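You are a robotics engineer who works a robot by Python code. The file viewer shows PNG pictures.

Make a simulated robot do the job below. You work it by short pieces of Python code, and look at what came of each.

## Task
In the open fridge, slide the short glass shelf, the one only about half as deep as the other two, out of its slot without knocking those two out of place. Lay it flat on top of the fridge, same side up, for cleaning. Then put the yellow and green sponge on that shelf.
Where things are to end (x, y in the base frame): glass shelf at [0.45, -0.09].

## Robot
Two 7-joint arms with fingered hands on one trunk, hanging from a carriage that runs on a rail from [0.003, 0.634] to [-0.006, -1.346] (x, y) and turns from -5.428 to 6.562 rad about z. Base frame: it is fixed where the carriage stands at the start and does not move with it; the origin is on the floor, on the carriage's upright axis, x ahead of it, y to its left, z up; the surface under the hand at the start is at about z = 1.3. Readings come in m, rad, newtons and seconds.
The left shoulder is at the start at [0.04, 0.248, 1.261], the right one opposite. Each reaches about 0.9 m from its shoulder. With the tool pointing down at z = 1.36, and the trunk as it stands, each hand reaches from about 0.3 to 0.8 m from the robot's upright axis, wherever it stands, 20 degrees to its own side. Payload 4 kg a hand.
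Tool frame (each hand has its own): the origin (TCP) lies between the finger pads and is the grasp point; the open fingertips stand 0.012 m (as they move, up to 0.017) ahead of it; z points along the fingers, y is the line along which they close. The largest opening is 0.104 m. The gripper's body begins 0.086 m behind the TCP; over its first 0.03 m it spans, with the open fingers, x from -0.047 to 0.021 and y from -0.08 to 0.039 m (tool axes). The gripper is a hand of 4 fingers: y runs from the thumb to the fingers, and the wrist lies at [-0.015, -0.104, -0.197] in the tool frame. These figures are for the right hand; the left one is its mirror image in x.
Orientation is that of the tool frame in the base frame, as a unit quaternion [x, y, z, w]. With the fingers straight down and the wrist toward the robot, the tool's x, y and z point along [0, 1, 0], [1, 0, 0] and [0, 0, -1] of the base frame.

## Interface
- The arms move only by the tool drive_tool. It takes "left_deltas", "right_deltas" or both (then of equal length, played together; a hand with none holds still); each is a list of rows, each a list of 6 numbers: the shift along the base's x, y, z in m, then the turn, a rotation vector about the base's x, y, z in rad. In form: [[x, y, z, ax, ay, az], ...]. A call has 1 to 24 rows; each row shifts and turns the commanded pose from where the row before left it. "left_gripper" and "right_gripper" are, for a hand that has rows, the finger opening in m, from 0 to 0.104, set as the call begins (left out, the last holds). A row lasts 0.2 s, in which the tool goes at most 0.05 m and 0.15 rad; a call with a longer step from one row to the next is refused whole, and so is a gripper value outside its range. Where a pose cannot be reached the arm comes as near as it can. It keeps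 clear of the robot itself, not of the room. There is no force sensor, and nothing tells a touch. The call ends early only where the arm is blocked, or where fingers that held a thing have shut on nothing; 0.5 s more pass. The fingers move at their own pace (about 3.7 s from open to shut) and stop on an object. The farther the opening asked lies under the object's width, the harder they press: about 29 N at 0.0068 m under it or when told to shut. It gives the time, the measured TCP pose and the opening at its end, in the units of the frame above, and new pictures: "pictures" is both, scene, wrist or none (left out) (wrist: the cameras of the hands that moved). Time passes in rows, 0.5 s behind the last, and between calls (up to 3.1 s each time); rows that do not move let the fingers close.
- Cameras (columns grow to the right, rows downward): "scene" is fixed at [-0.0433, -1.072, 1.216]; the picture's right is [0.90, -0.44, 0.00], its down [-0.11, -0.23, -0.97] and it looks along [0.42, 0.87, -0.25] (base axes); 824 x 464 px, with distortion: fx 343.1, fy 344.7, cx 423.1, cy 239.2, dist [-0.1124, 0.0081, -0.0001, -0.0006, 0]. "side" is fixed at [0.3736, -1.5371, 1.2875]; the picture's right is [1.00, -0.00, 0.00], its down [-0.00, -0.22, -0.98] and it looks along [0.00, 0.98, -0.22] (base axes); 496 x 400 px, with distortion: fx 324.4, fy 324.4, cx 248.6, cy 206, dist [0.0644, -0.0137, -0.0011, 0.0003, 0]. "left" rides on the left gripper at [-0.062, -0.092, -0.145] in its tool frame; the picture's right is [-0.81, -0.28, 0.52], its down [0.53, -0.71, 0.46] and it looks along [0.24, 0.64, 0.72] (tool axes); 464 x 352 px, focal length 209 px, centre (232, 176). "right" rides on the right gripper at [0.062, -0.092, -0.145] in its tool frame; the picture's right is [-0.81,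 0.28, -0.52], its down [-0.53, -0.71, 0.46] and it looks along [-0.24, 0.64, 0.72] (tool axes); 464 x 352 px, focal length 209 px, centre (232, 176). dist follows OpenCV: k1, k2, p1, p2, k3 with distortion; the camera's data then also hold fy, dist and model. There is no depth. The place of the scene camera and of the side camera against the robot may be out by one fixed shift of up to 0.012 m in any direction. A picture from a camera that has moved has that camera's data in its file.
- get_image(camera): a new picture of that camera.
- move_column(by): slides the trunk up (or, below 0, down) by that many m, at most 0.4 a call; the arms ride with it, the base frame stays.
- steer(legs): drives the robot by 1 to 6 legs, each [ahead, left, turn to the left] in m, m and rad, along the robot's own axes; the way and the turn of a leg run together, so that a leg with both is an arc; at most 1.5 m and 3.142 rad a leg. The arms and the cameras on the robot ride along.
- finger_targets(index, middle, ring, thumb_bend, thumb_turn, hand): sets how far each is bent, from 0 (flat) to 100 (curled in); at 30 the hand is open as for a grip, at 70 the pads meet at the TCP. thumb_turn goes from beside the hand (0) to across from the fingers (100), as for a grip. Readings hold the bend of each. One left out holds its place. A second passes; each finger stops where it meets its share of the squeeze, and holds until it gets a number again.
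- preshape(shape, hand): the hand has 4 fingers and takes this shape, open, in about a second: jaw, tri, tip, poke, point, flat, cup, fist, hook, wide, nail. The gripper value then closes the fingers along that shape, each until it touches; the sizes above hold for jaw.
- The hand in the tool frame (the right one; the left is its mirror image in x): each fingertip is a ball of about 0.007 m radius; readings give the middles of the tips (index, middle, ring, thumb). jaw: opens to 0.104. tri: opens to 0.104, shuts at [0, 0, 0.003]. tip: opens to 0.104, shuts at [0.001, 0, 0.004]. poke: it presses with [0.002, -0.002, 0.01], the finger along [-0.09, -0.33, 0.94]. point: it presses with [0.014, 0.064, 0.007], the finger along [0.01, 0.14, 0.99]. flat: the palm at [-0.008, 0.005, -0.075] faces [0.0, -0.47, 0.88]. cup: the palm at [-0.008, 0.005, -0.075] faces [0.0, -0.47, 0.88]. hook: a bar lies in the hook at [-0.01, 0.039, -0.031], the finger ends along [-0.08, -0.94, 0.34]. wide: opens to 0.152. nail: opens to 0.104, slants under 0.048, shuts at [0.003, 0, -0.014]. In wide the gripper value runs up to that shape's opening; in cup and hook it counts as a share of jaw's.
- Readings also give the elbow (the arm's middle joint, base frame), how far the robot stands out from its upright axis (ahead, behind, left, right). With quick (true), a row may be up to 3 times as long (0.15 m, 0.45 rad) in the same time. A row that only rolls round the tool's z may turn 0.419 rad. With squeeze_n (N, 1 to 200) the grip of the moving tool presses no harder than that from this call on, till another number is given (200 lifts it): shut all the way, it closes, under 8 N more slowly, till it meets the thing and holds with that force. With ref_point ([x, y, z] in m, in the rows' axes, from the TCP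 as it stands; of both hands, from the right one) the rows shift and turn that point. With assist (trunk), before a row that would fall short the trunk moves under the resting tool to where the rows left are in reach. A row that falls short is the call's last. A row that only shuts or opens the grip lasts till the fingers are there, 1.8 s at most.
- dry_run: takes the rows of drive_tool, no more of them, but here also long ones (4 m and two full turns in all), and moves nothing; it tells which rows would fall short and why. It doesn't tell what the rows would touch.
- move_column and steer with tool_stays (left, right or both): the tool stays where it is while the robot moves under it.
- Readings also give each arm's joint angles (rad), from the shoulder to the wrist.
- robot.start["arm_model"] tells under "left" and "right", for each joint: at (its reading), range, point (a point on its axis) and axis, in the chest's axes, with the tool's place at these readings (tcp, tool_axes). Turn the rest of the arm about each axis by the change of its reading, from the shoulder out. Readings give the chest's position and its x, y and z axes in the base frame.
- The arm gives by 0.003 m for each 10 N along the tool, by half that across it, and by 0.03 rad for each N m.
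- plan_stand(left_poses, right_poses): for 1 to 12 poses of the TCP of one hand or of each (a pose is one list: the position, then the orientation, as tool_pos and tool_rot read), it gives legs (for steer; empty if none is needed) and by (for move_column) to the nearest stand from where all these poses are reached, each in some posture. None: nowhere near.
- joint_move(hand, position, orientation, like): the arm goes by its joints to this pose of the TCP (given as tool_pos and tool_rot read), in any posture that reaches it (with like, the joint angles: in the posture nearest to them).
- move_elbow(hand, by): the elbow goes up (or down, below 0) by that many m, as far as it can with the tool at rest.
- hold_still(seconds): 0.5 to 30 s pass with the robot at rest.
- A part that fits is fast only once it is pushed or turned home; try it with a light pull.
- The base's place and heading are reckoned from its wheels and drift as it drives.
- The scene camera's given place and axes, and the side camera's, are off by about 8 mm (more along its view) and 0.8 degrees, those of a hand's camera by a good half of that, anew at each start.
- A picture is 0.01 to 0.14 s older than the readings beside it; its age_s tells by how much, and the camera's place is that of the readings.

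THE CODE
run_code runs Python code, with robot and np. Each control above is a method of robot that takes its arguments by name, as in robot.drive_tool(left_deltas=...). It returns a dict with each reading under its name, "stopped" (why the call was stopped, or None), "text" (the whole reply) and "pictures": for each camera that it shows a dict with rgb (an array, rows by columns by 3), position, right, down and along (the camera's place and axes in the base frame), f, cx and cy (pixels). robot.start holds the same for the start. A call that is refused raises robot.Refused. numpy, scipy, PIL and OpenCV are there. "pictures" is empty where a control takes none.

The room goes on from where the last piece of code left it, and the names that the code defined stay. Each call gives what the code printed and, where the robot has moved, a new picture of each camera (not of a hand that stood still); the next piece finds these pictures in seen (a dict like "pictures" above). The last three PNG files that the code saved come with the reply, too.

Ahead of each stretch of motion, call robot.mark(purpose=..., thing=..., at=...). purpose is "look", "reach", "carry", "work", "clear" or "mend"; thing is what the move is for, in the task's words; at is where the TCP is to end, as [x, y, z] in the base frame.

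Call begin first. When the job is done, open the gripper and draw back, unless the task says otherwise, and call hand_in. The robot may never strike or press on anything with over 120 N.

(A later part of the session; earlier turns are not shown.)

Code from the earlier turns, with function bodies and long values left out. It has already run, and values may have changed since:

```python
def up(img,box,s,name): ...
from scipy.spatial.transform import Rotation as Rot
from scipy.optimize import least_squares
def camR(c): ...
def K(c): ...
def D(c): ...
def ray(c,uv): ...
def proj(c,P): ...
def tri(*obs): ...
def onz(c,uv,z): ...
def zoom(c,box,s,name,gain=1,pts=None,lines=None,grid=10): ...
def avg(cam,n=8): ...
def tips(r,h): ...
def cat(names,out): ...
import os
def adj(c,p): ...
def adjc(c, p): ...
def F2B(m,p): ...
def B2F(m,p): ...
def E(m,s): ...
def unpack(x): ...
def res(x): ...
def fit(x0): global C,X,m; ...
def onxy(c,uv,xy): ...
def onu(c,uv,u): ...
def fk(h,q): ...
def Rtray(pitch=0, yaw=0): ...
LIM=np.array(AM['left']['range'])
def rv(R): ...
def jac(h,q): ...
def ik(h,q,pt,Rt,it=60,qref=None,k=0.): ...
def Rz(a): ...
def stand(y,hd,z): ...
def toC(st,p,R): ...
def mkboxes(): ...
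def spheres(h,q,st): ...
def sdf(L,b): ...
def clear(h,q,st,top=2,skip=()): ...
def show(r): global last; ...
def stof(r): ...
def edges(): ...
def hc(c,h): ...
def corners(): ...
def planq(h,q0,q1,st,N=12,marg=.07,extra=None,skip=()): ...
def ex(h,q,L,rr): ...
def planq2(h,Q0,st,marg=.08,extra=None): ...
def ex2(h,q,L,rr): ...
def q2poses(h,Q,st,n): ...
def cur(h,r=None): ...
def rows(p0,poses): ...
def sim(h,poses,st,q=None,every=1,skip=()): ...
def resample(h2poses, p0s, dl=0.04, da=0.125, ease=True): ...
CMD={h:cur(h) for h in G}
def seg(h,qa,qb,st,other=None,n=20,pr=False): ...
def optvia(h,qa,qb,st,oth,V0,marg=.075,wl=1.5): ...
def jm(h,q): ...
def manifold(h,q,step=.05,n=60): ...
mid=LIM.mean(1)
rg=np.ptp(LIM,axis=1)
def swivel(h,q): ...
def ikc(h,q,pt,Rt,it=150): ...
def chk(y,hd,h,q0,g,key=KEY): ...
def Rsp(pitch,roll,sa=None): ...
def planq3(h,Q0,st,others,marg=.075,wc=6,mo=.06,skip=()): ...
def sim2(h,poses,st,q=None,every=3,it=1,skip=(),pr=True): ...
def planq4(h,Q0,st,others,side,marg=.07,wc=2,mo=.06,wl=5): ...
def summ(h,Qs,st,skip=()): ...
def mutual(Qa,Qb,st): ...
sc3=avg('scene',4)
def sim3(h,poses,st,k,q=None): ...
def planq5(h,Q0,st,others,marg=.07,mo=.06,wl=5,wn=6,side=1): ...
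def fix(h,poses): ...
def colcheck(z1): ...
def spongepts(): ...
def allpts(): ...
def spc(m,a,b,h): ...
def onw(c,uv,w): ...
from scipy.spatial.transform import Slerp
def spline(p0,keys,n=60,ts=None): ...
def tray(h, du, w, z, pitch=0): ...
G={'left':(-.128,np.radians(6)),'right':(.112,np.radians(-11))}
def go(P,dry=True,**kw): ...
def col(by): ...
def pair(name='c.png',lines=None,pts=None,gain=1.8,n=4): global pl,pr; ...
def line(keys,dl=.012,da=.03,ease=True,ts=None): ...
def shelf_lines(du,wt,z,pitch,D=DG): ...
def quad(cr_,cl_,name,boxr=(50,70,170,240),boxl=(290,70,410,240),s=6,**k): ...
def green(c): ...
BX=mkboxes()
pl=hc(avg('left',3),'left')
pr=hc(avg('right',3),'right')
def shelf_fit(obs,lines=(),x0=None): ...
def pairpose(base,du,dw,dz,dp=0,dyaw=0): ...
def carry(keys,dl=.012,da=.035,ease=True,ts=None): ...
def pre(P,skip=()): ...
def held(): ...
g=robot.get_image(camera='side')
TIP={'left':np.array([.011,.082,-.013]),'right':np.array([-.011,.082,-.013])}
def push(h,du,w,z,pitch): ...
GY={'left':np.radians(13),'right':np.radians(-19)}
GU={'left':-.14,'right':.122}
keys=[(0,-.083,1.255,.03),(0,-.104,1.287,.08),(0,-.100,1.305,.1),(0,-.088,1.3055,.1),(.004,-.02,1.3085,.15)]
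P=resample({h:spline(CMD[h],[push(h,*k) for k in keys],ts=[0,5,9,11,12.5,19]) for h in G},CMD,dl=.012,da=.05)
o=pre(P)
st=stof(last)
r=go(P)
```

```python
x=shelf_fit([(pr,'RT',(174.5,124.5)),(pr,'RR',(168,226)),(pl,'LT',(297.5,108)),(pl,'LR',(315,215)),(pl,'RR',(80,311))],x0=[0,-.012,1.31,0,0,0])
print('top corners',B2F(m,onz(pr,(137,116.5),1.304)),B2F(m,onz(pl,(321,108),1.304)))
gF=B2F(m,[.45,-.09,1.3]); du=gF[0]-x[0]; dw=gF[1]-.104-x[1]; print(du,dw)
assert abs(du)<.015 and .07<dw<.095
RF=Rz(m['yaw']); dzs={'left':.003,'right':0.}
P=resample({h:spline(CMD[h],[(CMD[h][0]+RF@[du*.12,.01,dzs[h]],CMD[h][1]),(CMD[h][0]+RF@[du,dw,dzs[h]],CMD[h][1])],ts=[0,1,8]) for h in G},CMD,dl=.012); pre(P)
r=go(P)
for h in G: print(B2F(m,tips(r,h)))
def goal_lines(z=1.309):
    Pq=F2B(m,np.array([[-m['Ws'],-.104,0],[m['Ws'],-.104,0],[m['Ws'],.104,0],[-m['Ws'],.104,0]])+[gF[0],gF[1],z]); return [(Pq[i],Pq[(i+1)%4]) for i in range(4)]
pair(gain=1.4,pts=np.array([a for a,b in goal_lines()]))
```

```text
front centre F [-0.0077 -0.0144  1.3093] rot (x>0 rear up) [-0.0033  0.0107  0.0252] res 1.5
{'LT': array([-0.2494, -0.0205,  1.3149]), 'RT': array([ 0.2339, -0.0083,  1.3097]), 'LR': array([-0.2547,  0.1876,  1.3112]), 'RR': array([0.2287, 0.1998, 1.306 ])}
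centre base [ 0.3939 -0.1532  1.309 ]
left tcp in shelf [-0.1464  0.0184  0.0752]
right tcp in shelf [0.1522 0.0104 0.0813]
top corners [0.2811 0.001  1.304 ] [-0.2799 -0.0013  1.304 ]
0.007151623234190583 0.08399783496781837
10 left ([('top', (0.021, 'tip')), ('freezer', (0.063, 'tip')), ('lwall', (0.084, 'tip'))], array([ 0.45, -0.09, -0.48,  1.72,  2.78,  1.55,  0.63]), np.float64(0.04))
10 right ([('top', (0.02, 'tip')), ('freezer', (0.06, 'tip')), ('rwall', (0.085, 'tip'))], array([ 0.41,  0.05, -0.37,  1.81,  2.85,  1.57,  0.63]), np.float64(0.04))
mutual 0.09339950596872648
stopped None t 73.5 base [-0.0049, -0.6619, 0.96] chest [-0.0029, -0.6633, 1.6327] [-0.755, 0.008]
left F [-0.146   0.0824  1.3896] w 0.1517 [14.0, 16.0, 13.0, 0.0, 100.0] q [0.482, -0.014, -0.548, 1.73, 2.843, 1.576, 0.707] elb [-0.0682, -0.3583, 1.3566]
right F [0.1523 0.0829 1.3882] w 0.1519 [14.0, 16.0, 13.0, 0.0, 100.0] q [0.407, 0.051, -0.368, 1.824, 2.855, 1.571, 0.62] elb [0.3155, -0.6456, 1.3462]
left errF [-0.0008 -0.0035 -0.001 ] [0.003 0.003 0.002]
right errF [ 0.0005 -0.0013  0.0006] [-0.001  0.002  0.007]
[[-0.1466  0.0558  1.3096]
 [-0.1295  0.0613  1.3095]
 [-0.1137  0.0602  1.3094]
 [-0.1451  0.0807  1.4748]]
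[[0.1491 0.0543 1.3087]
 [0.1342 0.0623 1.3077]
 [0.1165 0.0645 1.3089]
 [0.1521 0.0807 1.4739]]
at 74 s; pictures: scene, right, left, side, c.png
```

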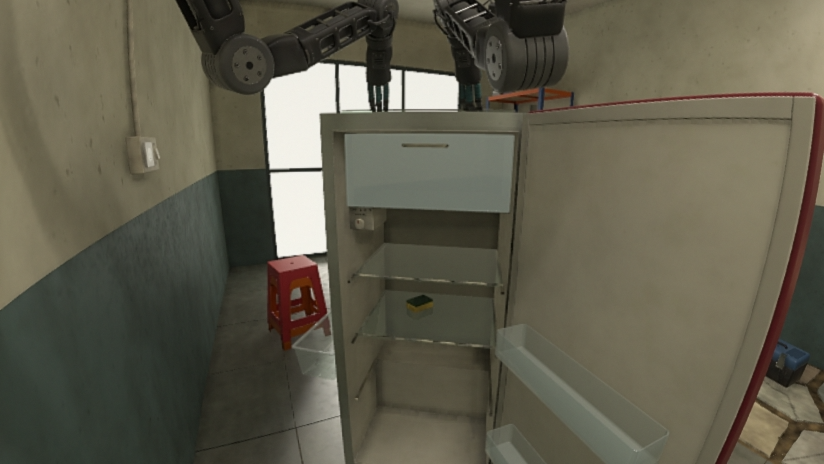

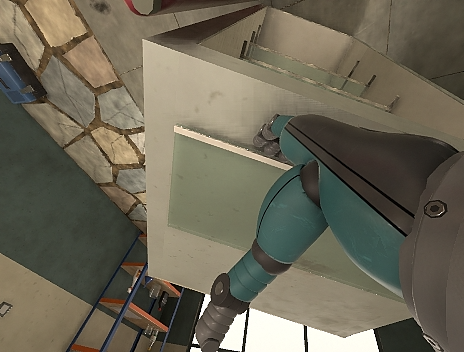

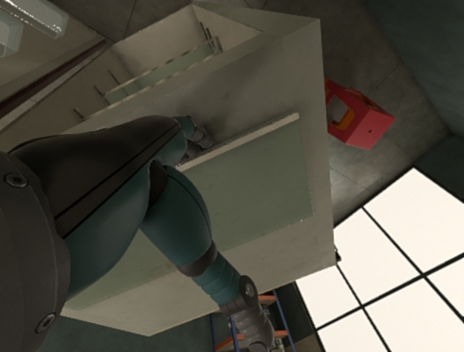

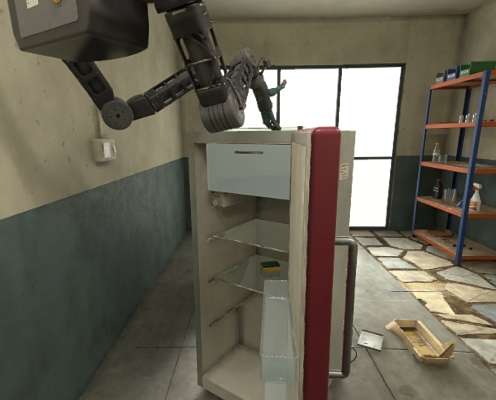

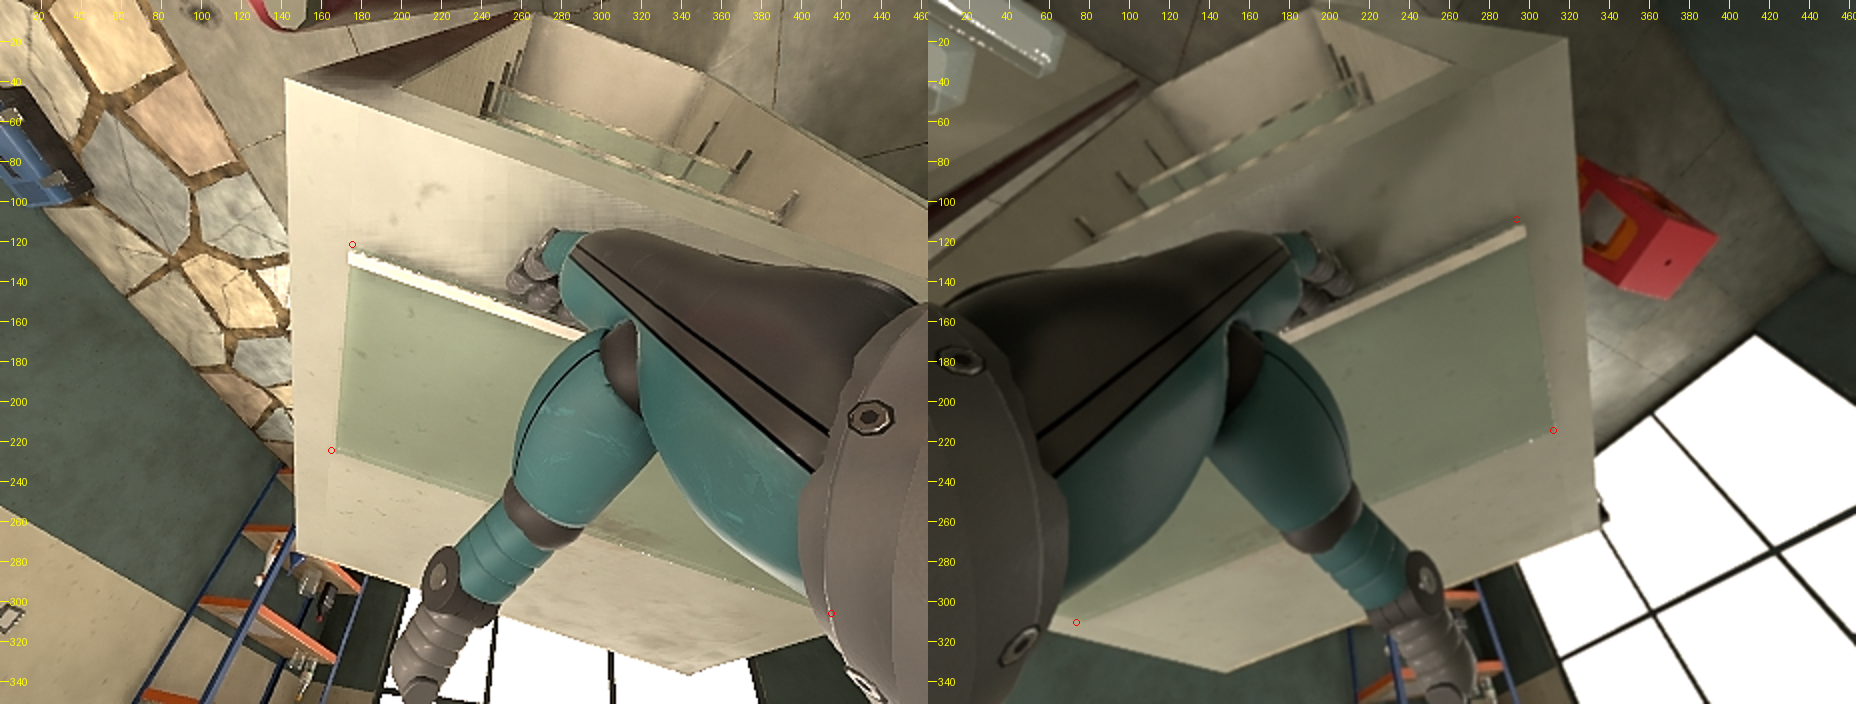

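```python
x=shelf_fit([(pr,'RT',(173.7,125.3)),(pr,'RR',(167.5,225.5)),(pl,'LT',(298.3,112.5)),(pl,'LR',(313.5,215.5)),(pl,'RR',(78,310))],x0=[0,.07,1.31,0,0,0]); XS=x
ZS2=m['z2']-.002-.003   # glass top in TCP terms
print(ZS2,spc(m,0,0,0))
ax=np.array([np.cos(m['sa']),np.sin(m['sa']),0]); ay=np.array([-ax[1],ax[0],0])
def spk(pitch=.78,roll=.2,dy=.1):
    g=np.array([m['su'],m['sw'],ZS2+.027]); R=Rsp(pitch,roll,m['sa']+dy)
    return [(F2B(m,[-.03,.0,.655]),Rsp(.6,roll,m['sa']+dy)),(F2B(m,[-.05,.15,.635]),Rsp(.65,roll,m['sa']+dy)),(F2B(m,g+[-.012,-.07,.006]),R),(F2B(m,g),R)]
SK=[('s2','tip'),('s2','thumb'),('s2','kn')]
for y,hd,cz in[(-.56,.96,.89),(-.54,.96,.89),(-.57,.88,.89),(-.6,.8,.89),(-.63,.72,.89),(-.662,.62,.89),(-.662,.5,.89)]:
  for dy in(.1,.25):
    s=stand(y,hd,cz); Ks=spk(dy=dy); q0,e=ikc('left',[.2,0,-.8,2,2.4,1.2,-.9],*toC(s,*Ks[0]))
    Ps=spline(Ks[0],Ks[1:],16); Q=sim3('left',Ps,s,.055,q0)
    print(y,hd,dy,q0.round(2),summ('left',Q,s,SK),np.linalg.norm(s[1]@fk('left',Q[-1])[0]+s[0]-Ks[-1][0]).round(3))
```

```text
front centre F [-0.0007  0.071   1.3127] rot (x>0 rear up) [-0.0149  0.0126  0.0103] res 0.93
{'LT': array([-0.2423,  0.0686,  1.3188]), 'RT': array([0.2411, 0.0736, 1.3126]), 'LR': array([-0.2446,  0.2767,  1.3127]), 'RR': array([0.2389, 0.2817, 1.3066])}
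centre base [ 0.4499 -0.0881  1.3112]
left tcp in shelf [-0.1462  0.0118  0.0752]
right tcp in shelf [0.1521 0.0091 0.0776]
0.5849545445851886 [np.float64(-0.059247975418571366), np.float64(0.3454270359696844), np.float64(0.5879545445851886)]
-0.56 0.96 0.1 [ 0.1  -0.11 -0.98  1.98  2.08  1.44 -1.2 ] ([('s1', (0.027, 'cam')), ('lwall', (0.039, 'fore')), ('s2', (0.041, 'hand'))], array([ 1.21, -0.4 , -0.56,  0.14,  2.39,  0.8 , -0.85]), np.float64(0.37)) 0.03
-0.56 0.96 0.25 [ 0.04 -0.24 -0.95  1.88  1.89  1.48 -1.15] ([('s1', (0.027, 'cam')), ('lwall', (0.036, 'fore')), ('s2', (0.043, 'hand'))], array([ 1.11, -0.36, -0.54,  0.35,  2.35,  1.03, -0.86]), np.float64(0.25)) 0.061
-0.54 0.96 0.1 [ 0.05 -0.14 -1.    1.98  2.01  1.43 -1.2 ] ([('s1', (0.027, 'cam')), ('lwall', (0.039, 'fore')), ('s2', (0.044, 'hand'))], array([ 1.02, -0.39, -0.49,  0.48,  2.34,  0.92, -1.01]), np.float64(0.16)) 0.0
-0.54 0.96 0.25 [-0.01 -0.27 -0.98  1.88  1.84  1.48 -1.14] ([('s1', (0.027, 'cam')), ('lwall', (0.03, 'fore')), ('s2', (0.039, 'hand'))], array([ 1.17, -0.4 , -0.67,  0.23,  2.47,  1.03, -0.78]), np.float64(0.3)) 0.053
-0.57 0.88 0.1 [ 0.1  -0.05 -0.92  2.03  2.09  1.48 -1.19] ([('s1', (0.027, 'cam')), ('lwall', (0.041, 'fore')), ('s2', (0.044, 'hand'))], array([ 1.  , -0.26, -0.5 ,  0.58,  2.42,  0.94, -1.05]), np.float64(0.13)) 0.0
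-0.57 0.88 0.25 [ 0.05 -0.18 -0.9   1.93  1.91  1.52 -1.14] ([('s1', (0.027, 'cam')), ('s2', (0.045, 'hand')), ('lwall', (0.067, 'fore'))], array([ 1.27, -0.4 , -0.32,  0.03,  2.14,  0.92, -0.72]), np.float64(0.4)) 0.019
-0.6 0.8 0.1 [ 0.14  0.05 -0.84  2.08  2.16  1.51 -1.17] ([('s1', (0.027, 'cam')), ('lwall', (0.042, 'fore')), ('s2', (0.044, 'hand'))], array([ 0.98, -0.13, -0.49,  0.65,  2.49,  0.94, -1.09]), np.float64(0.11)) 0.0
-0.6 0.8 0.25 [ 0.1  -0.09 -0.82  1.99  1.98  1.55 -1.14] ([('s1', (0.027, 'cam')), ('s2', (0.044, 'hand')), ('lwall', (0.071, 'fore'))], array([ 1.14, -0.26, -0.36,  0.31,  2.26,  0.97, -0.86]), np.float64(0.24)) 0.0
-0.63 0.72 0.1 [ 0.15  0.16 -0.76  2.14  2.24  1.54 -1.15] ([('s1', (0.027, 'cam')), ('s2', (0.044, 'hand')), ('lwall', (0.045, 'fore'))], array([ 0.97, -0.  , -0.47,  0.71,  2.56,  0.94, -1.11]), np.float64(0.1)) 0.0
-0.63 0.72 0.25 [ 0.12  0.01 -0.73  2.05  2.06  1.58 -1.14] ([('s1', (0.027, 'cam')), ('s2', (0.044, 'hand')), ('lwall', (0.074, 'fore'))], array([ 1.07, -0.12, -0.35,  0.47,  2.33,  0.99, -0.95]), np.float64(0.16)) 0.0
-0.662 0.62 0.1 [ 0.13  0.29 -0.64  2.2   2.32  1.56 -1.11] ([('s1', (0.027, 'cam')), ('s2', (0.044, 'hand')), ('lwall', (0.046, 'fore'))], array([ 0.93,  0.15, -0.44,  0.79,  2.63,  0.94, -1.15]), np.float64(0.1)) 0.0
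-0.662 0.62 0.25 [ 0.11  0.12 -0.62  2.12  2.14  1.6  -1.13] ([('s1', (0.027, 'cam')), ('s2', (0.044, 'hand')), ('lwall', (0.077, 'fore'))], array([ 1.  ,  0.03, -0.32,  0.61,  2.4 ,  1.01, -1.02]), np.float64(0.12)) 0.0
-0.662 0.5 0.1 [ 0.03  0.36 -0.54  2.29  2.31  1.6  -1.09] ([('s1', (0.027, 'cam')), ('lwall', (0.035, 'fore')), ('s2', (0.044, 'hand'))], array([ 0.79,  0.32, -0.36,  1.02,  2.69,  1.04, -1.19]), np.float64(0.09)) 0.0
-0.662 0.5 0.25 [ 0.03  0.19 -0.53  2.21  2.12  1.64 -1.12] ([('s1', (0.027, 'cam')), ('s2', (0.044, 'hand')), ('lwall', (0.068, 'fore'))], array([ 0.84,  0.19, -0.24,  0.91,  2.47,  1.11, -1.11]), np.float64(0.1)) 0.0
at 74 s; pictures: none, as the robot has not moved
```

```python
HD=.56; DY=.16; st=stof(last); xy=st[0][:2]
def S_(hd,z): return (np.r_[xy,z],Rz(hd))
lowS=S_(HD,.892); hiS=S_(HD,1.632)
PRE=(F2B(m,[-.02,-.075,.645]),Rsp(.55,.2,m['sa']+DY-.1))
qpre,e=ikc('left',[.1,.2,-.6,2.2,2.2,1.6,-1.1],*toC(lowS,*PRE)); print(qpre,e)
print(summ('left',np.array([qpre,qpre]),lowS),sorted(sum([clear('left',qpre,S_(HD,z)) for z in np.linspace(.89,1.63,30)],[]))[:2],sorted(sum([clear('left',qpre,S_(a,1.632)) for a in np.linspace(HD,.96,10)],[]))[:2])
Ks=spk(dy=DY)[1:]; QL=sim3('left',spline(PRE,Ks,16,ts=[0,2.2,3.5,4.3]),lowS,.055,qpre); print(summ('left',QL,lowS,SK))
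q0=np.array(last['right_joint angles']); LS=[spheres('left',q,lowS) for q in [qpre]+list(QL[::3])]
def f(q):
    r=list(.3*(q-q0)); r+=list(2*(fk('right',q)[0]-fk('right',q0)[0]))
    L0,rr,n=spheres('right',q,lowS)
    for z in np.linspace(0,.74,16): r+=list(15*np.maximum(0,.085-(np.min([sdf(L0+[0,0,z],b) for b in BX.values()],0)-rr)))
    for a in(.76,.96):
        L,rr,n=spheres('right',q,S_(a,1.632)); r+=list(15*np.maximum(0,.085-(np.min([sdf(L,b) for b in BX.values()],0)-rr)))
    for L2,r2,_ in LS: r+=list(15*np.maximum(0,.11-(np.linalg.norm(L0[:,None]-L2[None],axis=2)-rr[:,None]-r2[None]).min(1)))
    v=np.linalg.svd(jac('right',q)[2])[2][-1]
    r+=list(30*v*(v@((q-mid)/rg**2)))+list(5*np.maximum(0,LIM[:,0]+.3-q))+list(5*np.maximum(0,q-LIM[:,1]+.25))+[5*max(0,.7-q[5])]
    return r
qpark=least_squares(f,[-.4,.1,-.7,1.9,2.3,.9,1.],max_nfev=60).x
print(qpark,B2F(m,lowS[1]@fk('right',qpark)[0]+lowS[0]),B2F(m,st[1]@fk('right',qpark)[0]+st[0]),sorted(sum([clear('right',qpark,S_(HD,z)) for z in np.linspace(.89,1.63,30)],[]))[:1],mutual([qpre]+list(QL),[qpark]*17,lowS))
def W(h,q,s): p,R,_,_=fk(h,q); return s[1]@p+s[0],s[1]@R
def slerp(Ra,Rb,t): return Slerp([0,1],Rot.from_matrix([Ra,Rb]))(t).as_matrix()
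eL,eR=W('left',qpre,st),W('right',qpark,st); print(B2F(m,eL[0]))
cL,cR=CMD['left'],CMD['right']
P=resample({'left':spline(cL,[(cL[0]+RF@[0,-.04,.03],cL[1]),(cL[0]*.4+eL[0]*.6+[0,0,.04],slerp(cL[1],eL[1],.45)),eL],ts=[0,1,3,5.5]),
 'right':spline(cR,[(cR[0]+RF@[0,-.04,.025],cR[1]),(cR[0]+RF@[-.025,-.17,-.01],slerp(cR[1],eR[1],.25)),(F2B(m,[.07,-.15,1.22]),slerp(cR[1],eR[1],.65)),eR],ts=[0,1,2.5,4.2,5.5])},CMD,dl=.035,da=.12); o=pre(P)
for h in G: print(o[h].max(0),o[h].min(0))
print(robot.dry_run(**{h+'_deltas':rows(CMD[h],P[h]) for h in G})['text'])
```

```text
[-0.1079  0.313  -0.7077  2.3494  2.1081  1.5359 -1.0286] 8.880919400188326e-07
([('s2', (0.14, 'tip')), ('lwall', (0.161, 'kn')), ('bin1', (0.177, 'cam'))], array([-0.11,  0.31, -0.71,  2.35,  2.11,  1.54, -1.03]), np.float64(0.0)) [(0.028, 'top', 'tip'), (0.028, 'top', 'tip')] [(0.08, 'top', 'tip'), (0.081, 'top', 'tip')]
([('s1', (0.026, 'cam')), ('s2', (0.044, 'hand')), ('lwall', (0.055, 'fore')), ('bin1', (0.168, 'cam'))], array([ 0.88,  0.19, -0.37,  0.86,  2.58,  1.02, -1.13]), np.float64(0.18))
[-0.0003  0.5286 -1.0107  2.2259  2.6127  0.9332  0.9861] [ 0.1219 -0.1745  0.5701] [-0.0396 -0.1401  1.3108] [(0.083, 'bin1', 'tip')] 0.10630242237978685
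[-0.2091 -0.1037  1.3857]
21 left ([('top', (0.031, 'tip')), ('freezer', (0.072, 'tip')), ('lwall', (0.079, 'tip')), ('wall', (0.118, 'elbow'))], array([ 0.35,  0.64, -1.1 ,  2.35,  2.41,  1.92, -0.72]), np.float64(0.09))
21 right ([('top', (0.029, 'tip')), ('freezer', (0.069, 'tip')), ('rwall', (0.088, 'tip')), ('door', (0.098, 'tip'))], array([-0.14,  0.44, -0.89,  2.23,  2.63,  0.86,  0.83]), np.float64(0.14))
mutual 0.09352749734187485
[ 0.4804  0.6419 -0.5408  2.3494  2.8466  2.0045  0.6913] [ 0.3527 -0.0178 -1.1052  1.7624  2.4137  1.6079 -0.7159]
[ 0.413   0.4875 -0.3738  2.4147  2.8485  1.6762  1.0103] [-0.3819  0.0456 -0.8874  1.8372  2.5124  0.7573  0.5912]
every row is in reach
left fingertips at the last pose, as now bent (base frame): [[0.061, -0.146, 1.414], [0.053, -0.149, 1.4], [0.042, -0.154, 1.388], [0.165, -0.272, 1.377]]
right fingertips at the last pose, as now bent (base frame): [[0.238, -0.325, 1.227], [0.222, -0.319, 1.229], [0.204, -0.319, 1.229], [0.237, -0.357, 1.391]]
at 74 s; pictures: scene, side
```

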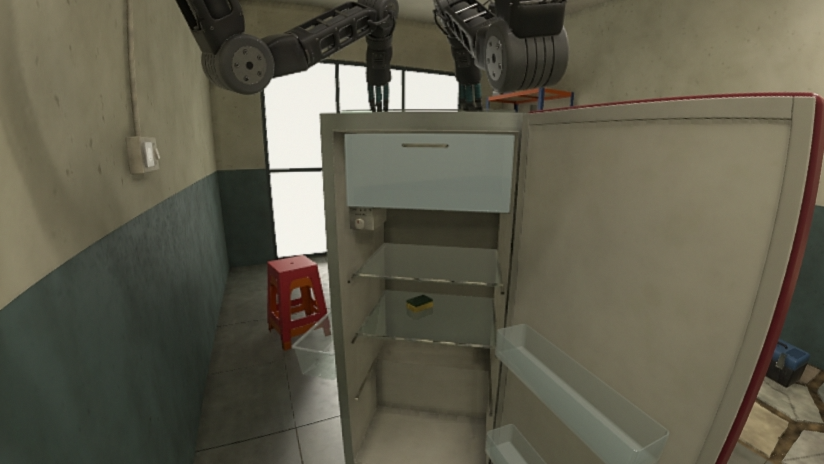

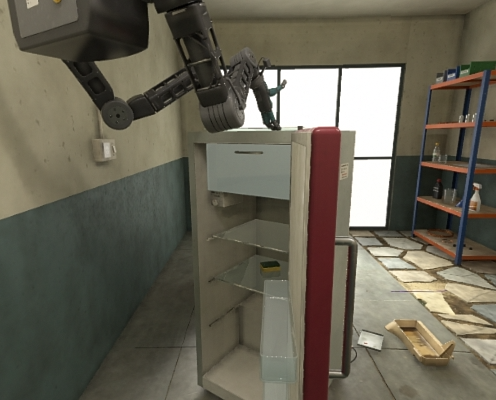

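```python
OPEN={'left':.125,'right':.152}
def spheres(h,q,st):
    p,R,P,Ax=fk(h,q); s=1 if h=='right' else -1; L=[];r=[];n=[]
    for t in np.linspace(0,1,6): L.append(P[1]+t*(P[3]-P[1])); r.append(.085 if t==0 else .06); n.append('upper' if t<1 else 'elbow')
    for t in np.linspace(0,1,7): L.append(P[4]+t*(P[5]-P[4])); r.append(.045-.007*t if t<1 else .045); n.append('fore' if t<1 else 'wrist')
    y=OPEN[h]/2+.008; z=np.interp(OPEN[h],[0,.05,.104,.152],[.004,.009,.004,-.014])
    for nm,x,rr in [('hand',[-.015,-.07,-.153],.035),('hand',[-.015,-.03,-.11],.035),('palm',[-.012,.015,-.09],.03),('cam',[.062,-.095,-.15],.03),('kn',[.01,.025+.55*y,-.047],.012),('kn',[-.035,.025+.55*y,-.047],.012),('tip',[.006,y,z],.008),('tip',[-.028,y,z-.004],.008),('thumb',[0,-y,z],.008),('thumb',[0,-.025-.35*y,-.045],.013)]:
        L.append(p+R@(np.array(x)*[s,1,1])); r.append(rr); n.append(nm)
    return np.array(L)@st[1].T+st[0],np.array(r),n
PRE=(F2B(m,[-.02,-.115,.62]),Rsp(.42,.2,m['sa']-.2))
qpre,e=ikc('left',qpre,*toC(lowS,*PRE)); print(qpre,e)
print(sorted(sum([clear('left',qpre,S_(HD,z)) for z in np.linspace(.89,1.63,30)],[]))[:1],sorted(sum([clear('left',qpre,S_(a,1.632)) for a in np.linspace(HD,.96,10)],[]))[:1])
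QL=sim3('left',spline(PRE,Ks,16,ts=[0,2.5,3.8,4.6]),lowS,.055,qpre); print(summ('left',QL,lowS,SK))
LS=[spheres('left',q,lowS) for q in [qpre]+list(QL[::3])]
qpark=least_squares(f,qpark,max_nfev=60).x
print(qpark,B2F(m,W('right',qpark,lowS)[0]),B2F(m,W('right',qpark,st)[0]),sorted(sum([clear('right',qpark,S_(HD,z)) for z in np.linspace(.89,1.63,30)],[]))[:1],mutual([qpre]+list(QL),[qpark]*17,lowS))
eL,eR=W('left',qpre,st),W('right',qpark,st); print(B2F(m,eL[0]))
P=resample({'left':spline(cL,[(cL[0]+RF@[0,-.04,.025],cL[1]),(cL[0]*.45+eL[0]*.55+[0,0,.03],slerp(cL[1],eL[1],.45)),eL],ts=[0,1,3,5.5]),
 'right':spline(cR,[(cR[0]+RF@[0,-.04,.025],cR[1]),(cR[0]+RF@[-.04,-.14,0],slerp(cR[1],eR[1],.4)),eR],ts=[0,1,2.8,5.5])},CMD,dl=.035,da=.125); o=pre(P)
for h in G: print(o[h].max(0),o[h].min(0),[clear(h,q,st,1)[0][0] for q in o[h]])
print(robot.dry_run(**{h+'_deltas':rows(CMD[h],P[h]) for h in G})['text'])
```

```text
[-0.2507  0.64   -0.7568  2.4224  2.1131  1.2636 -0.7066] 2.659485432549388e-06
[(0.054, 'top', 'tip')] [(0.025, 'wall', 'elbow')]
([('s1', (0.025, 'cam')), ('s2', (0.044, 'hand')), ('lwall', (0.051, 'fore')), ('wall', (0.165, 'elbow'))], array([ 0.89,  0.23, -0.45,  0.86,  2.64,  1.04, -1.09]), np.float64(0.19))
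[-0.0884  0.4263 -0.9539  2.2679  2.6132  1.1356  0.9378] [ 0.1348 -0.1911  0.5658] [-0.0213 -0.1504  1.3065] [(0.084, 'bin1', 'thumb')] 0.10761380418297466
[-0.1935 -0.1406  1.3607]
20 left ([('top', (0.021, 'tip')), ('wall', (0.04, 'elbow')), ('lwall', (0.061, 'tip')), ('freezer', (0.062, 'tip'))], array([ 0.17,  0.86, -1.15,  2.42,  2.25,  1.55, -0.5 ]), np.float64(0.08))
20 right ([('top', (0.007, 'tip')), ('freezer', (0.047, 'tip')), ('rwall', (0.088, 'tip')), ('door', (0.103, 'tip'))], array([-0.19,  0.36, -0.87,  2.27,  2.6 ,  1.08,  0.83]), np.float64(0.09))
mutual 0.07943697470927
[ 0.4794  0.8609 -0.5412  2.4224  2.8463  1.773   0.6915] [ 0.1697 -0.0164 -1.1549  1.7637  2.2494  1.5532 -0.5026] [0.021, 0.035, 0.037, 0.034, 0.031, 0.031, 0.034, 0.04, 0.047, 0.055, 0.064, 0.072, 0.08, 0.088, 0.096, 0.084, 0.069, 0.054, 0.045, 0.04]
[ 0.4067  0.3573 -0.3751  2.3912  2.8623  1.6734  0.8347] [-0.1907  0.047  -0.8726  1.8469  2.5994  1.0808  0.5777] [0.007, 0.021, 0.023, 0.021, 0.022, 0.03, 0.042, 0.054, 0.067, 0.077, 0.087, 0.097, 0.107, 0.115, 0.124, 0.132, 0.139, 0.146, 0.151, 0.153]
every row is in reach
left fingertips at the last pose, as now bent (base frame): [[0.067, -0.172, 1.388], [0.06, -0.172, 1.372], [0.049, -0.173, 1.36], [0.135, -0.32, 1.35]]
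right fingertips at the last pose, as now bent (base frame): [[0.242, -0.353, 1.224], [0.227, -0.344, 1.225], [0.209, -0.342, 1.227], [0.246, -0.367, 1.39]]
at 74 s; pictures: scene, side
```

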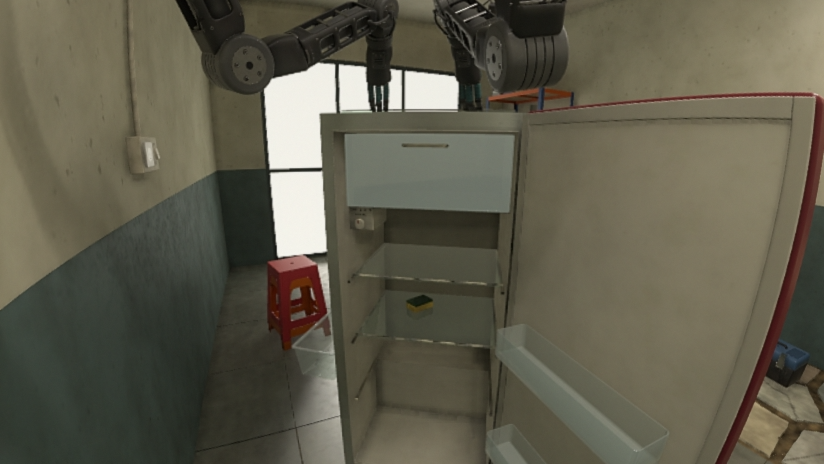

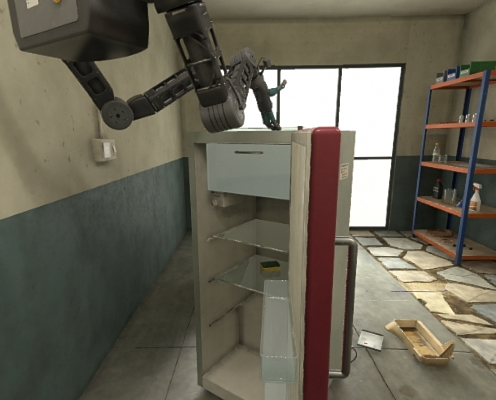

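```python
PRE=(F2B(m,[.005,-.11,.62]),Rsp(.42,.2,m['sa']-.15))
qpre,e=ikc('left',qpre,*toC(lowS,*PRE)); print(qpre,e,min(clear('left',q,st,1)[0] for q in manifold('left',qpre,.05,14)))
QL=sim3('left',spline(PRE,Ks,16,ts=[0,2.5,3.8,4.6]),lowS,.055,qpre); print(summ('left',QL,lowS,SK))
LS=[spheres('left',q,lowS) for q in [qpre]+list(QL[::3])]
qpark=least_squares(f,qpark,max_nfev=60).x
eL,eR=W('left',qpre,st),W('right',qpark,st)
P=resample({'left':spline(cL,[(cL[0]+RF@[0,-.04,.025],cL[1]),(cL[0]*.45+eL[0]*.55+[0,0,.03],slerp(cL[1],eL[1],.45)),eL],ts=[0,1,3,5.5]),
 'right':spline(cR,[(cR[0]+RF@[0,-.04,.025],cR[1]),(cR[0]+RF@[-.04,-.14,0.005],slerp(cR[1],eR[1],.4)),eR],ts=[0,1,2.8,5.5])},CMD,dl=.035,da=.125); o=pre(P)
assert mutual(o['left'],o['right'],st)>.055 and clear('left',o['left'][-1],st,1)[0][0]>.04
robot.mark(purpose='clear',thing='short glass shelf',at=[float(v) for v in eL[0]])
r=go(P,left_gripper=.125)
for h in G:
    q=np.array(last[h+'_joint angles'])
    print(h,sorted(sum([clear(h,q,S_(HD,z)) for z in np.linspace(.89,1.63,40)],[]))[:1],sorted(sum([clear(h,q,S_(a,1.632)) for a in np.linspace(HD,.96,10)],[]))[:1],last[h+'_fingertips'])
```

```text
[-0.2004  0.4957 -0.7875  2.3523  2.0673  1.2959 -0.7739] 5.71914409933317e-06 (0.063, 'wall', 'elbow')
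([('s1', (0.025, 'cam')), ('s2', (0.044, 'hand')), ('lwall', (0.054, 'fore')), ('wall', (0.191, 'elbow'))], array([ 0.89,  0.21, -0.41,  0.86,  2.62,  1.03, -1.11]), np.float64(0.19))
20 left ([('top', (0.021, 'tip')), ('freezer', (0.061, 'tip')), ('lwall', (0.064, 'tip')), ('wall', (0.077, 'elbow'))], array([ 0.23,  0.73, -1.18,  2.35,  2.25,  1.63, -0.55]), np.float64(0.08))
20 right ([('top', (0.007, 'tip')), ('freezer', (0.047, 'tip')), ('rwall', (0.088, 'tip')), ('door', (0.104, 'tip'))], array([-0.28,  0.42, -0.81,  2.27,  2.6 ,  0.92,  0.85]), np.float64(0.09))
mutual 0.07944679152106074
stopped None t 78.1 base [-0.0049, -0.6619, 0.96] chest [-0.0028, -0.663, 1.6326] [-0.755, 0.008]
left F [-0.1717 -0.1271  1.3597] w 0.1249 [24.0, 24.0, 23.0, 0.0, 100.0] q [0.148, 0.709, -1.114, 2.354, 2.21, 1.574, -0.592] elb [-0.3094, -0.3357, 1.3743]
right F [-0.007  -0.1632  1.2904] w 0.1519 [14.0, 16.0, 13.0, 0.0, 100.0] q [-0.391, 0.33, -0.723, 2.283, 2.615, 0.86, 0.71] elb [0.2374, -0.8983, 1.3356]
left errF [ 0.0008 -0.0009 -0.001 ] [ 0.001  0.    -0.007]
right errF [-0.0002 -0.0017  0.0019] [-0.001 -0.003  0.001]
left [(0.054, 'top', 'tip')] [(0.071, 'wall', 'elbow')] [[-0.0061, 0.0695, -0.0029], [0.0113, 0.0698, -0.002], [0.0269, 0.0697, -0.0056], [-0.0002, -0.0707, -0.0053]]
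right [(0.084, 'bin1', 'thumb')] [(0.169, 'door', 'tip')] [[0.0062, 0.0828, -0.0158], [-0.0105, 0.0834, -0.0128], [-0.0279, 0.0842, -0.0169], [0.0004, -0.0844, -0.015]]
at 78 s; pictures: scene, right, left, side
```

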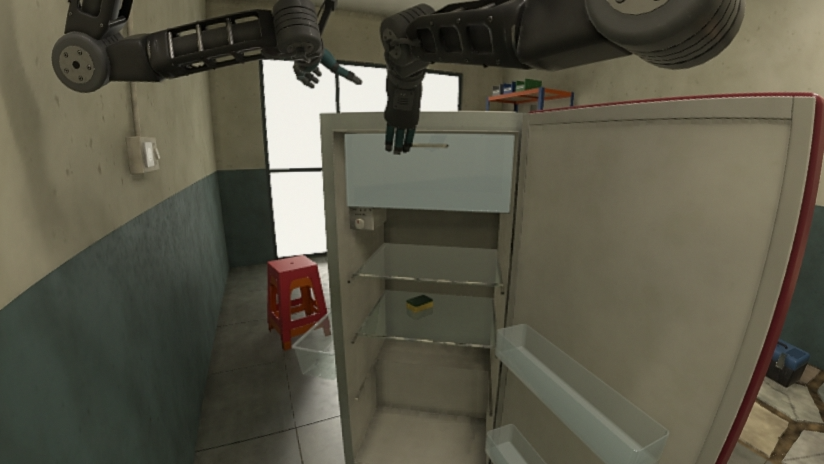

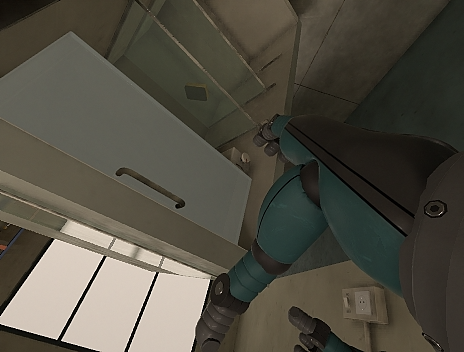

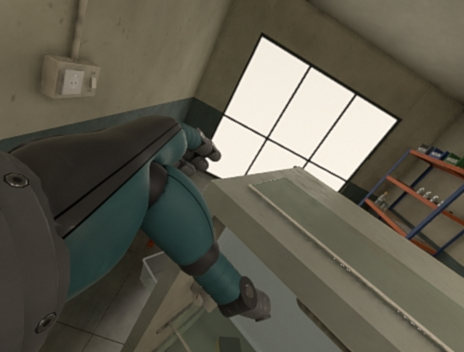

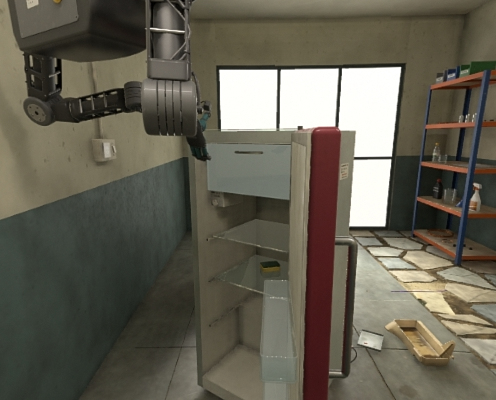

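```python
robot.mark(purpose='reach',thing='yellow and green sponge',at=[float(v) for v in Ks[-1][0]])
r=robot.steer(legs=[[0,0,HD-.96]]); show(r)
for h in G: CMD[h]=cur(h)
colcheck(.89)
s=stof(last)
assert min(clear(h,np.array(last[h+'_joint angles']),(np.r_[s[0][:2],z],s[1]),1)[0][0] for h in G for z in np.linspace(.89,1.63,40))>.04
r=col(-.37); r=col(-.37)
for h in G: CMD[h]=cur(h)
cl8=avg('left',6)
zoom(hc(cl8,'left'),(0,0,464,352),3,'a.png',1.8,pts=spongepts(),lines=edges()[4:16],grid=20)
```

```text
stopped None t 79.8 base [-0.0017, -0.6614, 0.563] chest [-0.0028, -0.663, 1.6325] [-0.755, 0.008]
left F [ 0.0031 -0.1108  1.3606] w 0.1249 [24.0, 24.0, 23.0, 0.0, 100.0] q [0.148, 0.709, -1.114, 2.354, 2.21, 1.574, -0.59] elb [-0.1573, -0.2411, 1.3731]
right F [ 0.1413 -0.2078  1.2895] w 0.1519 [14.0, 16.0, 13.0, 0.0, 100.0] q [-0.391, 0.33, -0.723, 2.283, 2.615, 0.86, 0.71] elb [0.1266, -0.9751, 1.3319]
left [(0.054, 'top', 'tip'), (0.054, 'top', 'tip'), (0.057, 'top', 'tip')]
right [(0.085, 'bin1', 'thumb'), (0.085, 'bin1', 'thumb'), (0.085, 'bin1', 'thumb')]
stopped None t 84.7 base [-0.0017, -0.6614, 0.563] chest [-0.0029, -0.6619, 1.2627] [-0.385, 0.378]
left F [ 0.0026 -0.1117  0.99  ] w 0.1249 [24.0, 24.0, 23.0, 0.0, 100.0] q [0.15, 0.709, -1.114, 2.356, 2.211, 1.576, -0.592] elb [-0.1574, -0.2449, 1.0026]
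right F [ 0.1427 -0.2093  0.9208] w 0.1519 [14.0, 16.0, 13.0, 0.0, 100.0] q [-0.391, 0.33, -0.723, 2.283, 2.615, 0.862, 0.71] elb [0.1266, -0.9743, 0.9633]
stopped None t 89.7 base [-0.0017, -0.6614, 0.563] chest [-0.0035, -0.6615, 0.8931] [-0.015, 0.748]
left F [ 0.0029 -0.1117  0.621 ] w 0.1249 [24.0, 24.0, 23.0, 0.0, 100.0] q [0.15, 0.709, -1.114, 2.356, 2.21, 1.576, -0.592] elb [-0.1599, -0.2413, 0.6319]
right F [ 0.143  -0.2083  0.5507] w 0.1519 [14.0, 16.0, 13.0, 0.0, 100.0] q [-0.389, 0.332, -0.723, 2.285, 2.616, 0.862, 0.71] elb [0.1269, -0.9753, 0.5954]
at 90 s; pictures: scene, right, left, side, a.png
```

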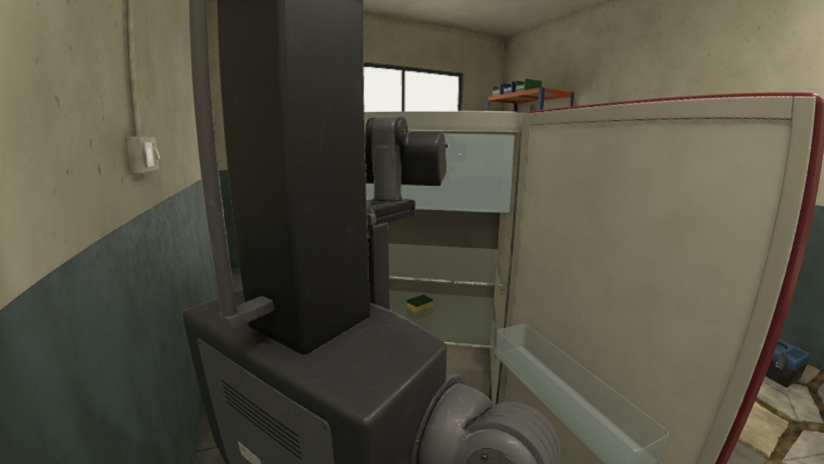

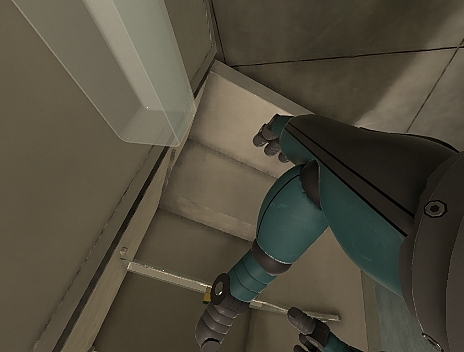

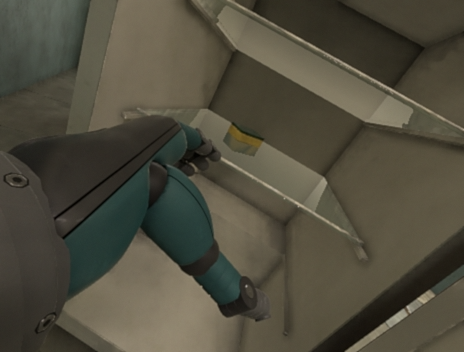

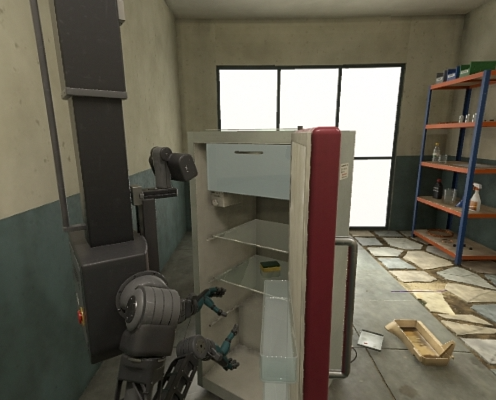

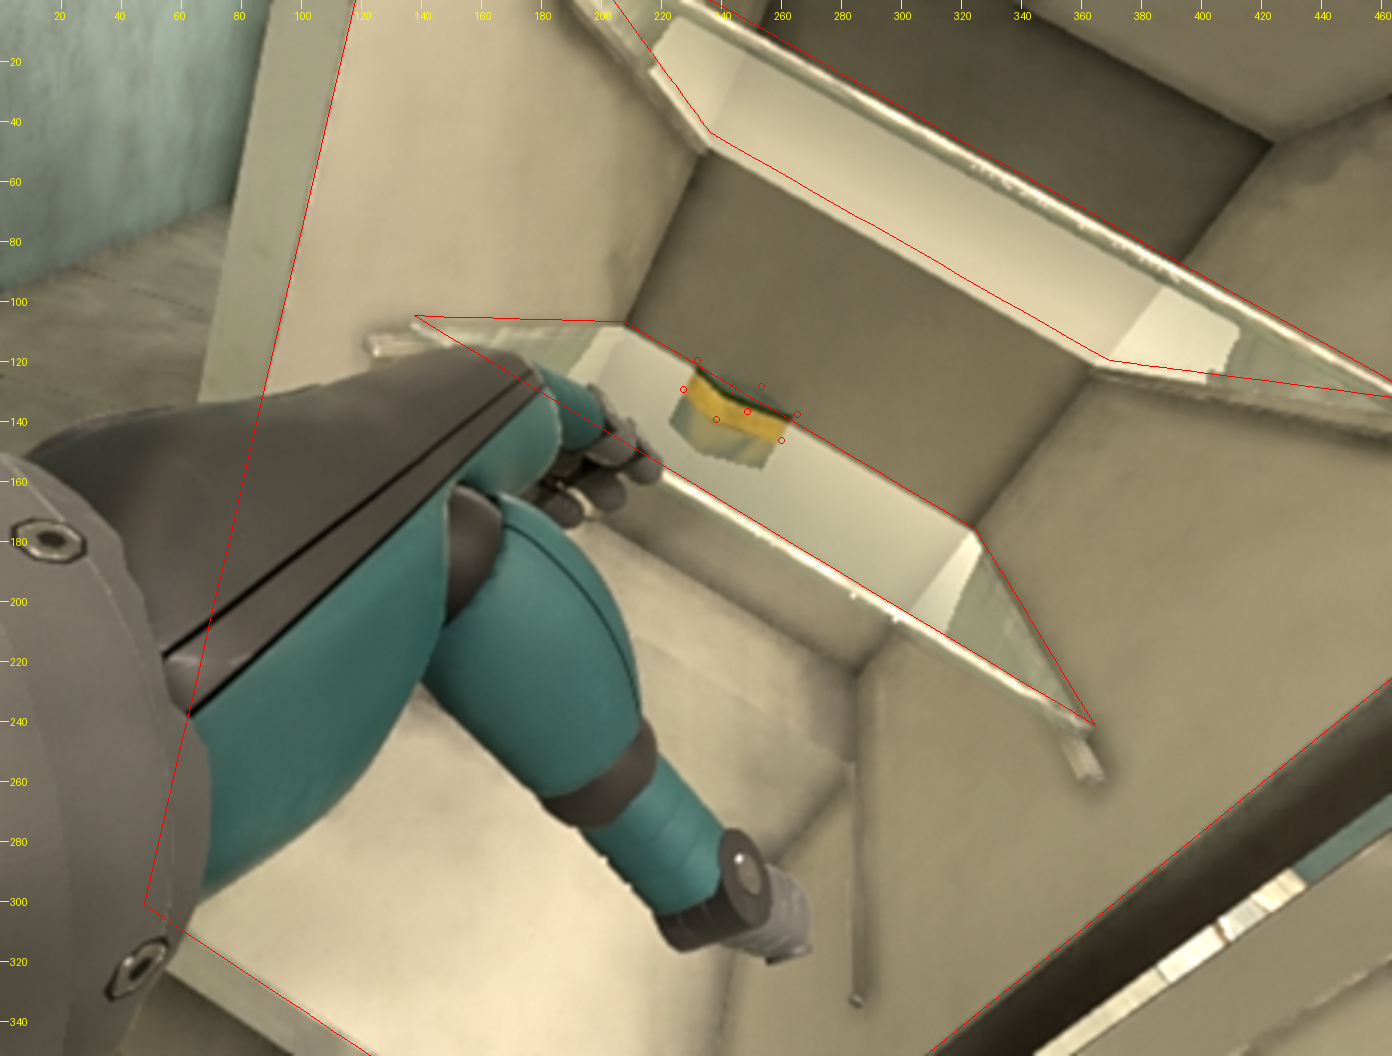

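```python
st=stof(last)
m['z1']-=.004; m['z2']-=.003; BX=mkboxes()
SPB=(F2B(m,[m['su'],m['sw'],ZS2+.015]),Rz(m['yaw']+m['sa']),np.array([.046,.031,.015]))
Rg=Rsp(.76,.2,m['sa']+.14); gp=np.array([m['su'],m['sw'],ZS2+.027])
K1=[(F2B(m,[-.035,.02,.635]),Rsp(.52,.2,m['sa']+.02)),(F2B(m,[-.068,.15,.633]),Rsp(.62,.2,m['sa']+.14)),(F2B(m,gp+[-.018,-.075,.007]),Rsp(.72,.2,m['sa']+.16))]
P1=resample({'left':spline(CMD['left'],K1)},CMD,dl=.032,da=.1); o=pre(P1)
print(mutual(o['left'],[np.array(last['right_joint angles'])]*30,st))
P2=resample({'left':spline(K1[-1],[(F2B(m,gp),Rg)])},{'left':K1[-1]},dl=.012); Q2=sim3('left',P2['left'],st,.055,o['left'][-1])
for q in list(o['left'])+list(Q2):
    L,rr,n=spheres('left',q,st); d=sdf(L,SPB)-rr; print(q.round(2),clear('left',q,st,3),round(d.min(),3),n[d.argmin()])
print(robot.dry_run(left_deltas=rows(CMD['left'],P1['left']+[P2['left'][-1]]))['text'])
zoom(sc3,(280,110,420,230),7,'a.png',1.6)
```

```text
15 left ([('s2', (0.01, 'thumb')), ('s1', (0.026, 'cam')), ('lwall', (0.035, 'fore')), ('bin1', (0.198, 'thumb'))], array([ 0.68,  0.46, -0.6 ,  1.37,  2.78,  1.26, -0.99]), np.float64(0.13))
0.11255164236490355
[ 0.14  0.71 -1.08  2.35  2.23  1.57 -0.61] [(0.149, 's2', 'tip'), (0.17, 'lwall', 'kn'), (0.198, 'bin1', 'thumb')] 0.336 tip
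[ 0.15  0.7  -1.02  2.34  2.29  1.57 -0.63] [(0.132, 's2', 'tip'), (0.157, 'lwall', 'kn'), (0.193, 's1', 'tip')] 0.317 tip
[ 0.17  0.7  -0.95  2.32  2.36  1.56 -0.66] [(0.108, 's2', 'tip'), (0.139, 'lwall', 'kn'), (0.174, 's1', 'tip')] 0.29 tip
[ 0.2   0.69 -0.88  2.28  2.43  1.56 -0.69] [(0.085, 's2', 'tip'), (0.125, 'lwall', 'kn'), (0.155, 's1', 'kn')] 0.264 tip
[ 0.23  0.68 -0.83  2.23  2.49  1.56 -0.72] [(0.063, 's2', 'tip'), (0.115, 'lwall', 'kn'), (0.136, 's1', 'kn')] 0.238 tip
[ 0.26  0.67 -0.78  2.17  2.54  1.54 -0.75] [(0.044, 's2', 'tip'), (0.107, 'lwall', 'kn'), (0.122, 's1', 'kn')] 0.212 tip
[ 0.29  0.66 -0.73  2.11  2.59  1.52 -0.78] [(0.033, 's2', 'tip'), (0.099, 'lwall', 'kn'), (0.113, 's1', 'kn')] 0.187 tip
[ 0.33  0.64 -0.7   2.04  2.64  1.5  -0.81] [(0.032, 's2', 'tip'), (0.091, 'lwall', 'kn'), (0.109, 's1', 'kn')] 0.163 tip
[ 0.38  0.62 -0.67  1.96  2.67  1.48 -0.83] [(0.029, 's2', 'thumb'), (0.084, 'lwall', 'kn'), (0.098, 's1', 'cam')] 0.14 tip
[ 0.43  0.59 -0.65  1.86  2.7   1.46 -0.86] [(0.024, 's2', 'thumb'), (0.068, 's1', 'cam'), (0.08, 'lwall', 'kn')] 0.118 tip
[ 0.48  0.57 -0.63  1.76  2.73  1.42 -0.9 ] [(0.023, 's2', 'thumb'), (0.042, 's1', 'cam'), (0.075, 'lwall', 'fore')] 0.096 tip
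[ 0.54  0.54 -0.62  1.65  2.76  1.37 -0.93] [(0.02, 's2', 'thumb'), (0.026, 's1', 'cam'), (0.059, 'lwall', 'fore')] 0.076 tip
[ 0.61  0.51 -0.61  1.52  2.77  1.32 -0.96] [(0.016, 's2', 'thumb'), (0.026, 's1', 'cam'), (0.047, 'lwall', 'fore')] 0.055 tip
[ 0.65  0.48 -0.61  1.43  2.78  1.28 -0.97] [(0.012, 's2', 'thumb'), (0.028, 's1', 'cam'), (0.038, 'lwall', 'fore')] 0.04 tip
[ 0.68  0.46 -0.6   1.37  2.78  1.26 -0.99] [(0.01, 's2', 'thumb'), (0.029, 's1', 'cam'), (0.035, 'lwall', 'fore')] 0.033 tip
[ 0.68  0.45 -0.6   1.35  2.77  1.25 -0.99] [(0.01, 's2', 'thumb'), (0.029, 's1', 'cam'), (0.035, 'lwall', 'fore')] 0.03 tip
[ 0.7   0.43 -0.59  1.31  2.77  1.23 -1.  ] [(0.009, 's2', 'thumb'), (0.029, 's1', 'cam'), (0.034, 'lwall', 'fore')] 0.025 tip
[ 0.73  0.41 -0.59  1.25  2.77  1.2  -1.01] [(0.009, 's2', 'thumb'), (0.03, 's1', 'cam'), (0.034, 'lwall', 'fore')] 0.02 tip
[ 0.76  0.38 -0.58  1.19  2.76  1.17 -1.02] [(0.008, 's2', 'thumb'), (0.031, 's1', 'cam'), (0.035, 'lwall', 'fore')] 0.019 tip
[ 0.79  0.36 -0.58  1.12  2.75  1.14 -1.03] [(0.007, 's2', 'thumb'), (0.031, 's1', 'cam'), (0.036, 'lwall', 'fore')] 0.021 tip
[ 0.82  0.34 -0.57  1.05  2.75  1.11 -1.03] [(0.006, 's2', 'thumb'), (0.032, 's1', 'cam'), (0.036, 'lwall', 'fore')] 0.02 tip
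[ 0.86  0.31 -0.56  0.97  2.74  1.07 -1.04] [(0.005, 's2', 'thumb'), (0.032, 's1', 'cam'), (0.037, 'lwall', 'fore')] 0.024 tip
[ 0.88  0.29 -0.55  0.91  2.72  1.04 -1.04] [(0.004, 's2', 'thumb'), (0.033, 's1', 'cam'), (0.04, 'lwall', 'fore')] 0.022 thumb
[ 0.9   0.27 -0.54  0.88  2.71  1.03 -1.05] [(0.004, 's2', 'thumb'), (0.033, 's1', 'cam'), (0.042, 'lwall', 'fore')] 0.02 thumb
every row is in reach
left fingertips at the last pose, as now bent (base frame): [[0.477, 0.147, 0.631], [0.465, 0.146, 0.619], [0.452, 0.142, 0.61], [0.524, 0.019, 0.601]]
at 90 s; pictures: scene, side, a.png
```

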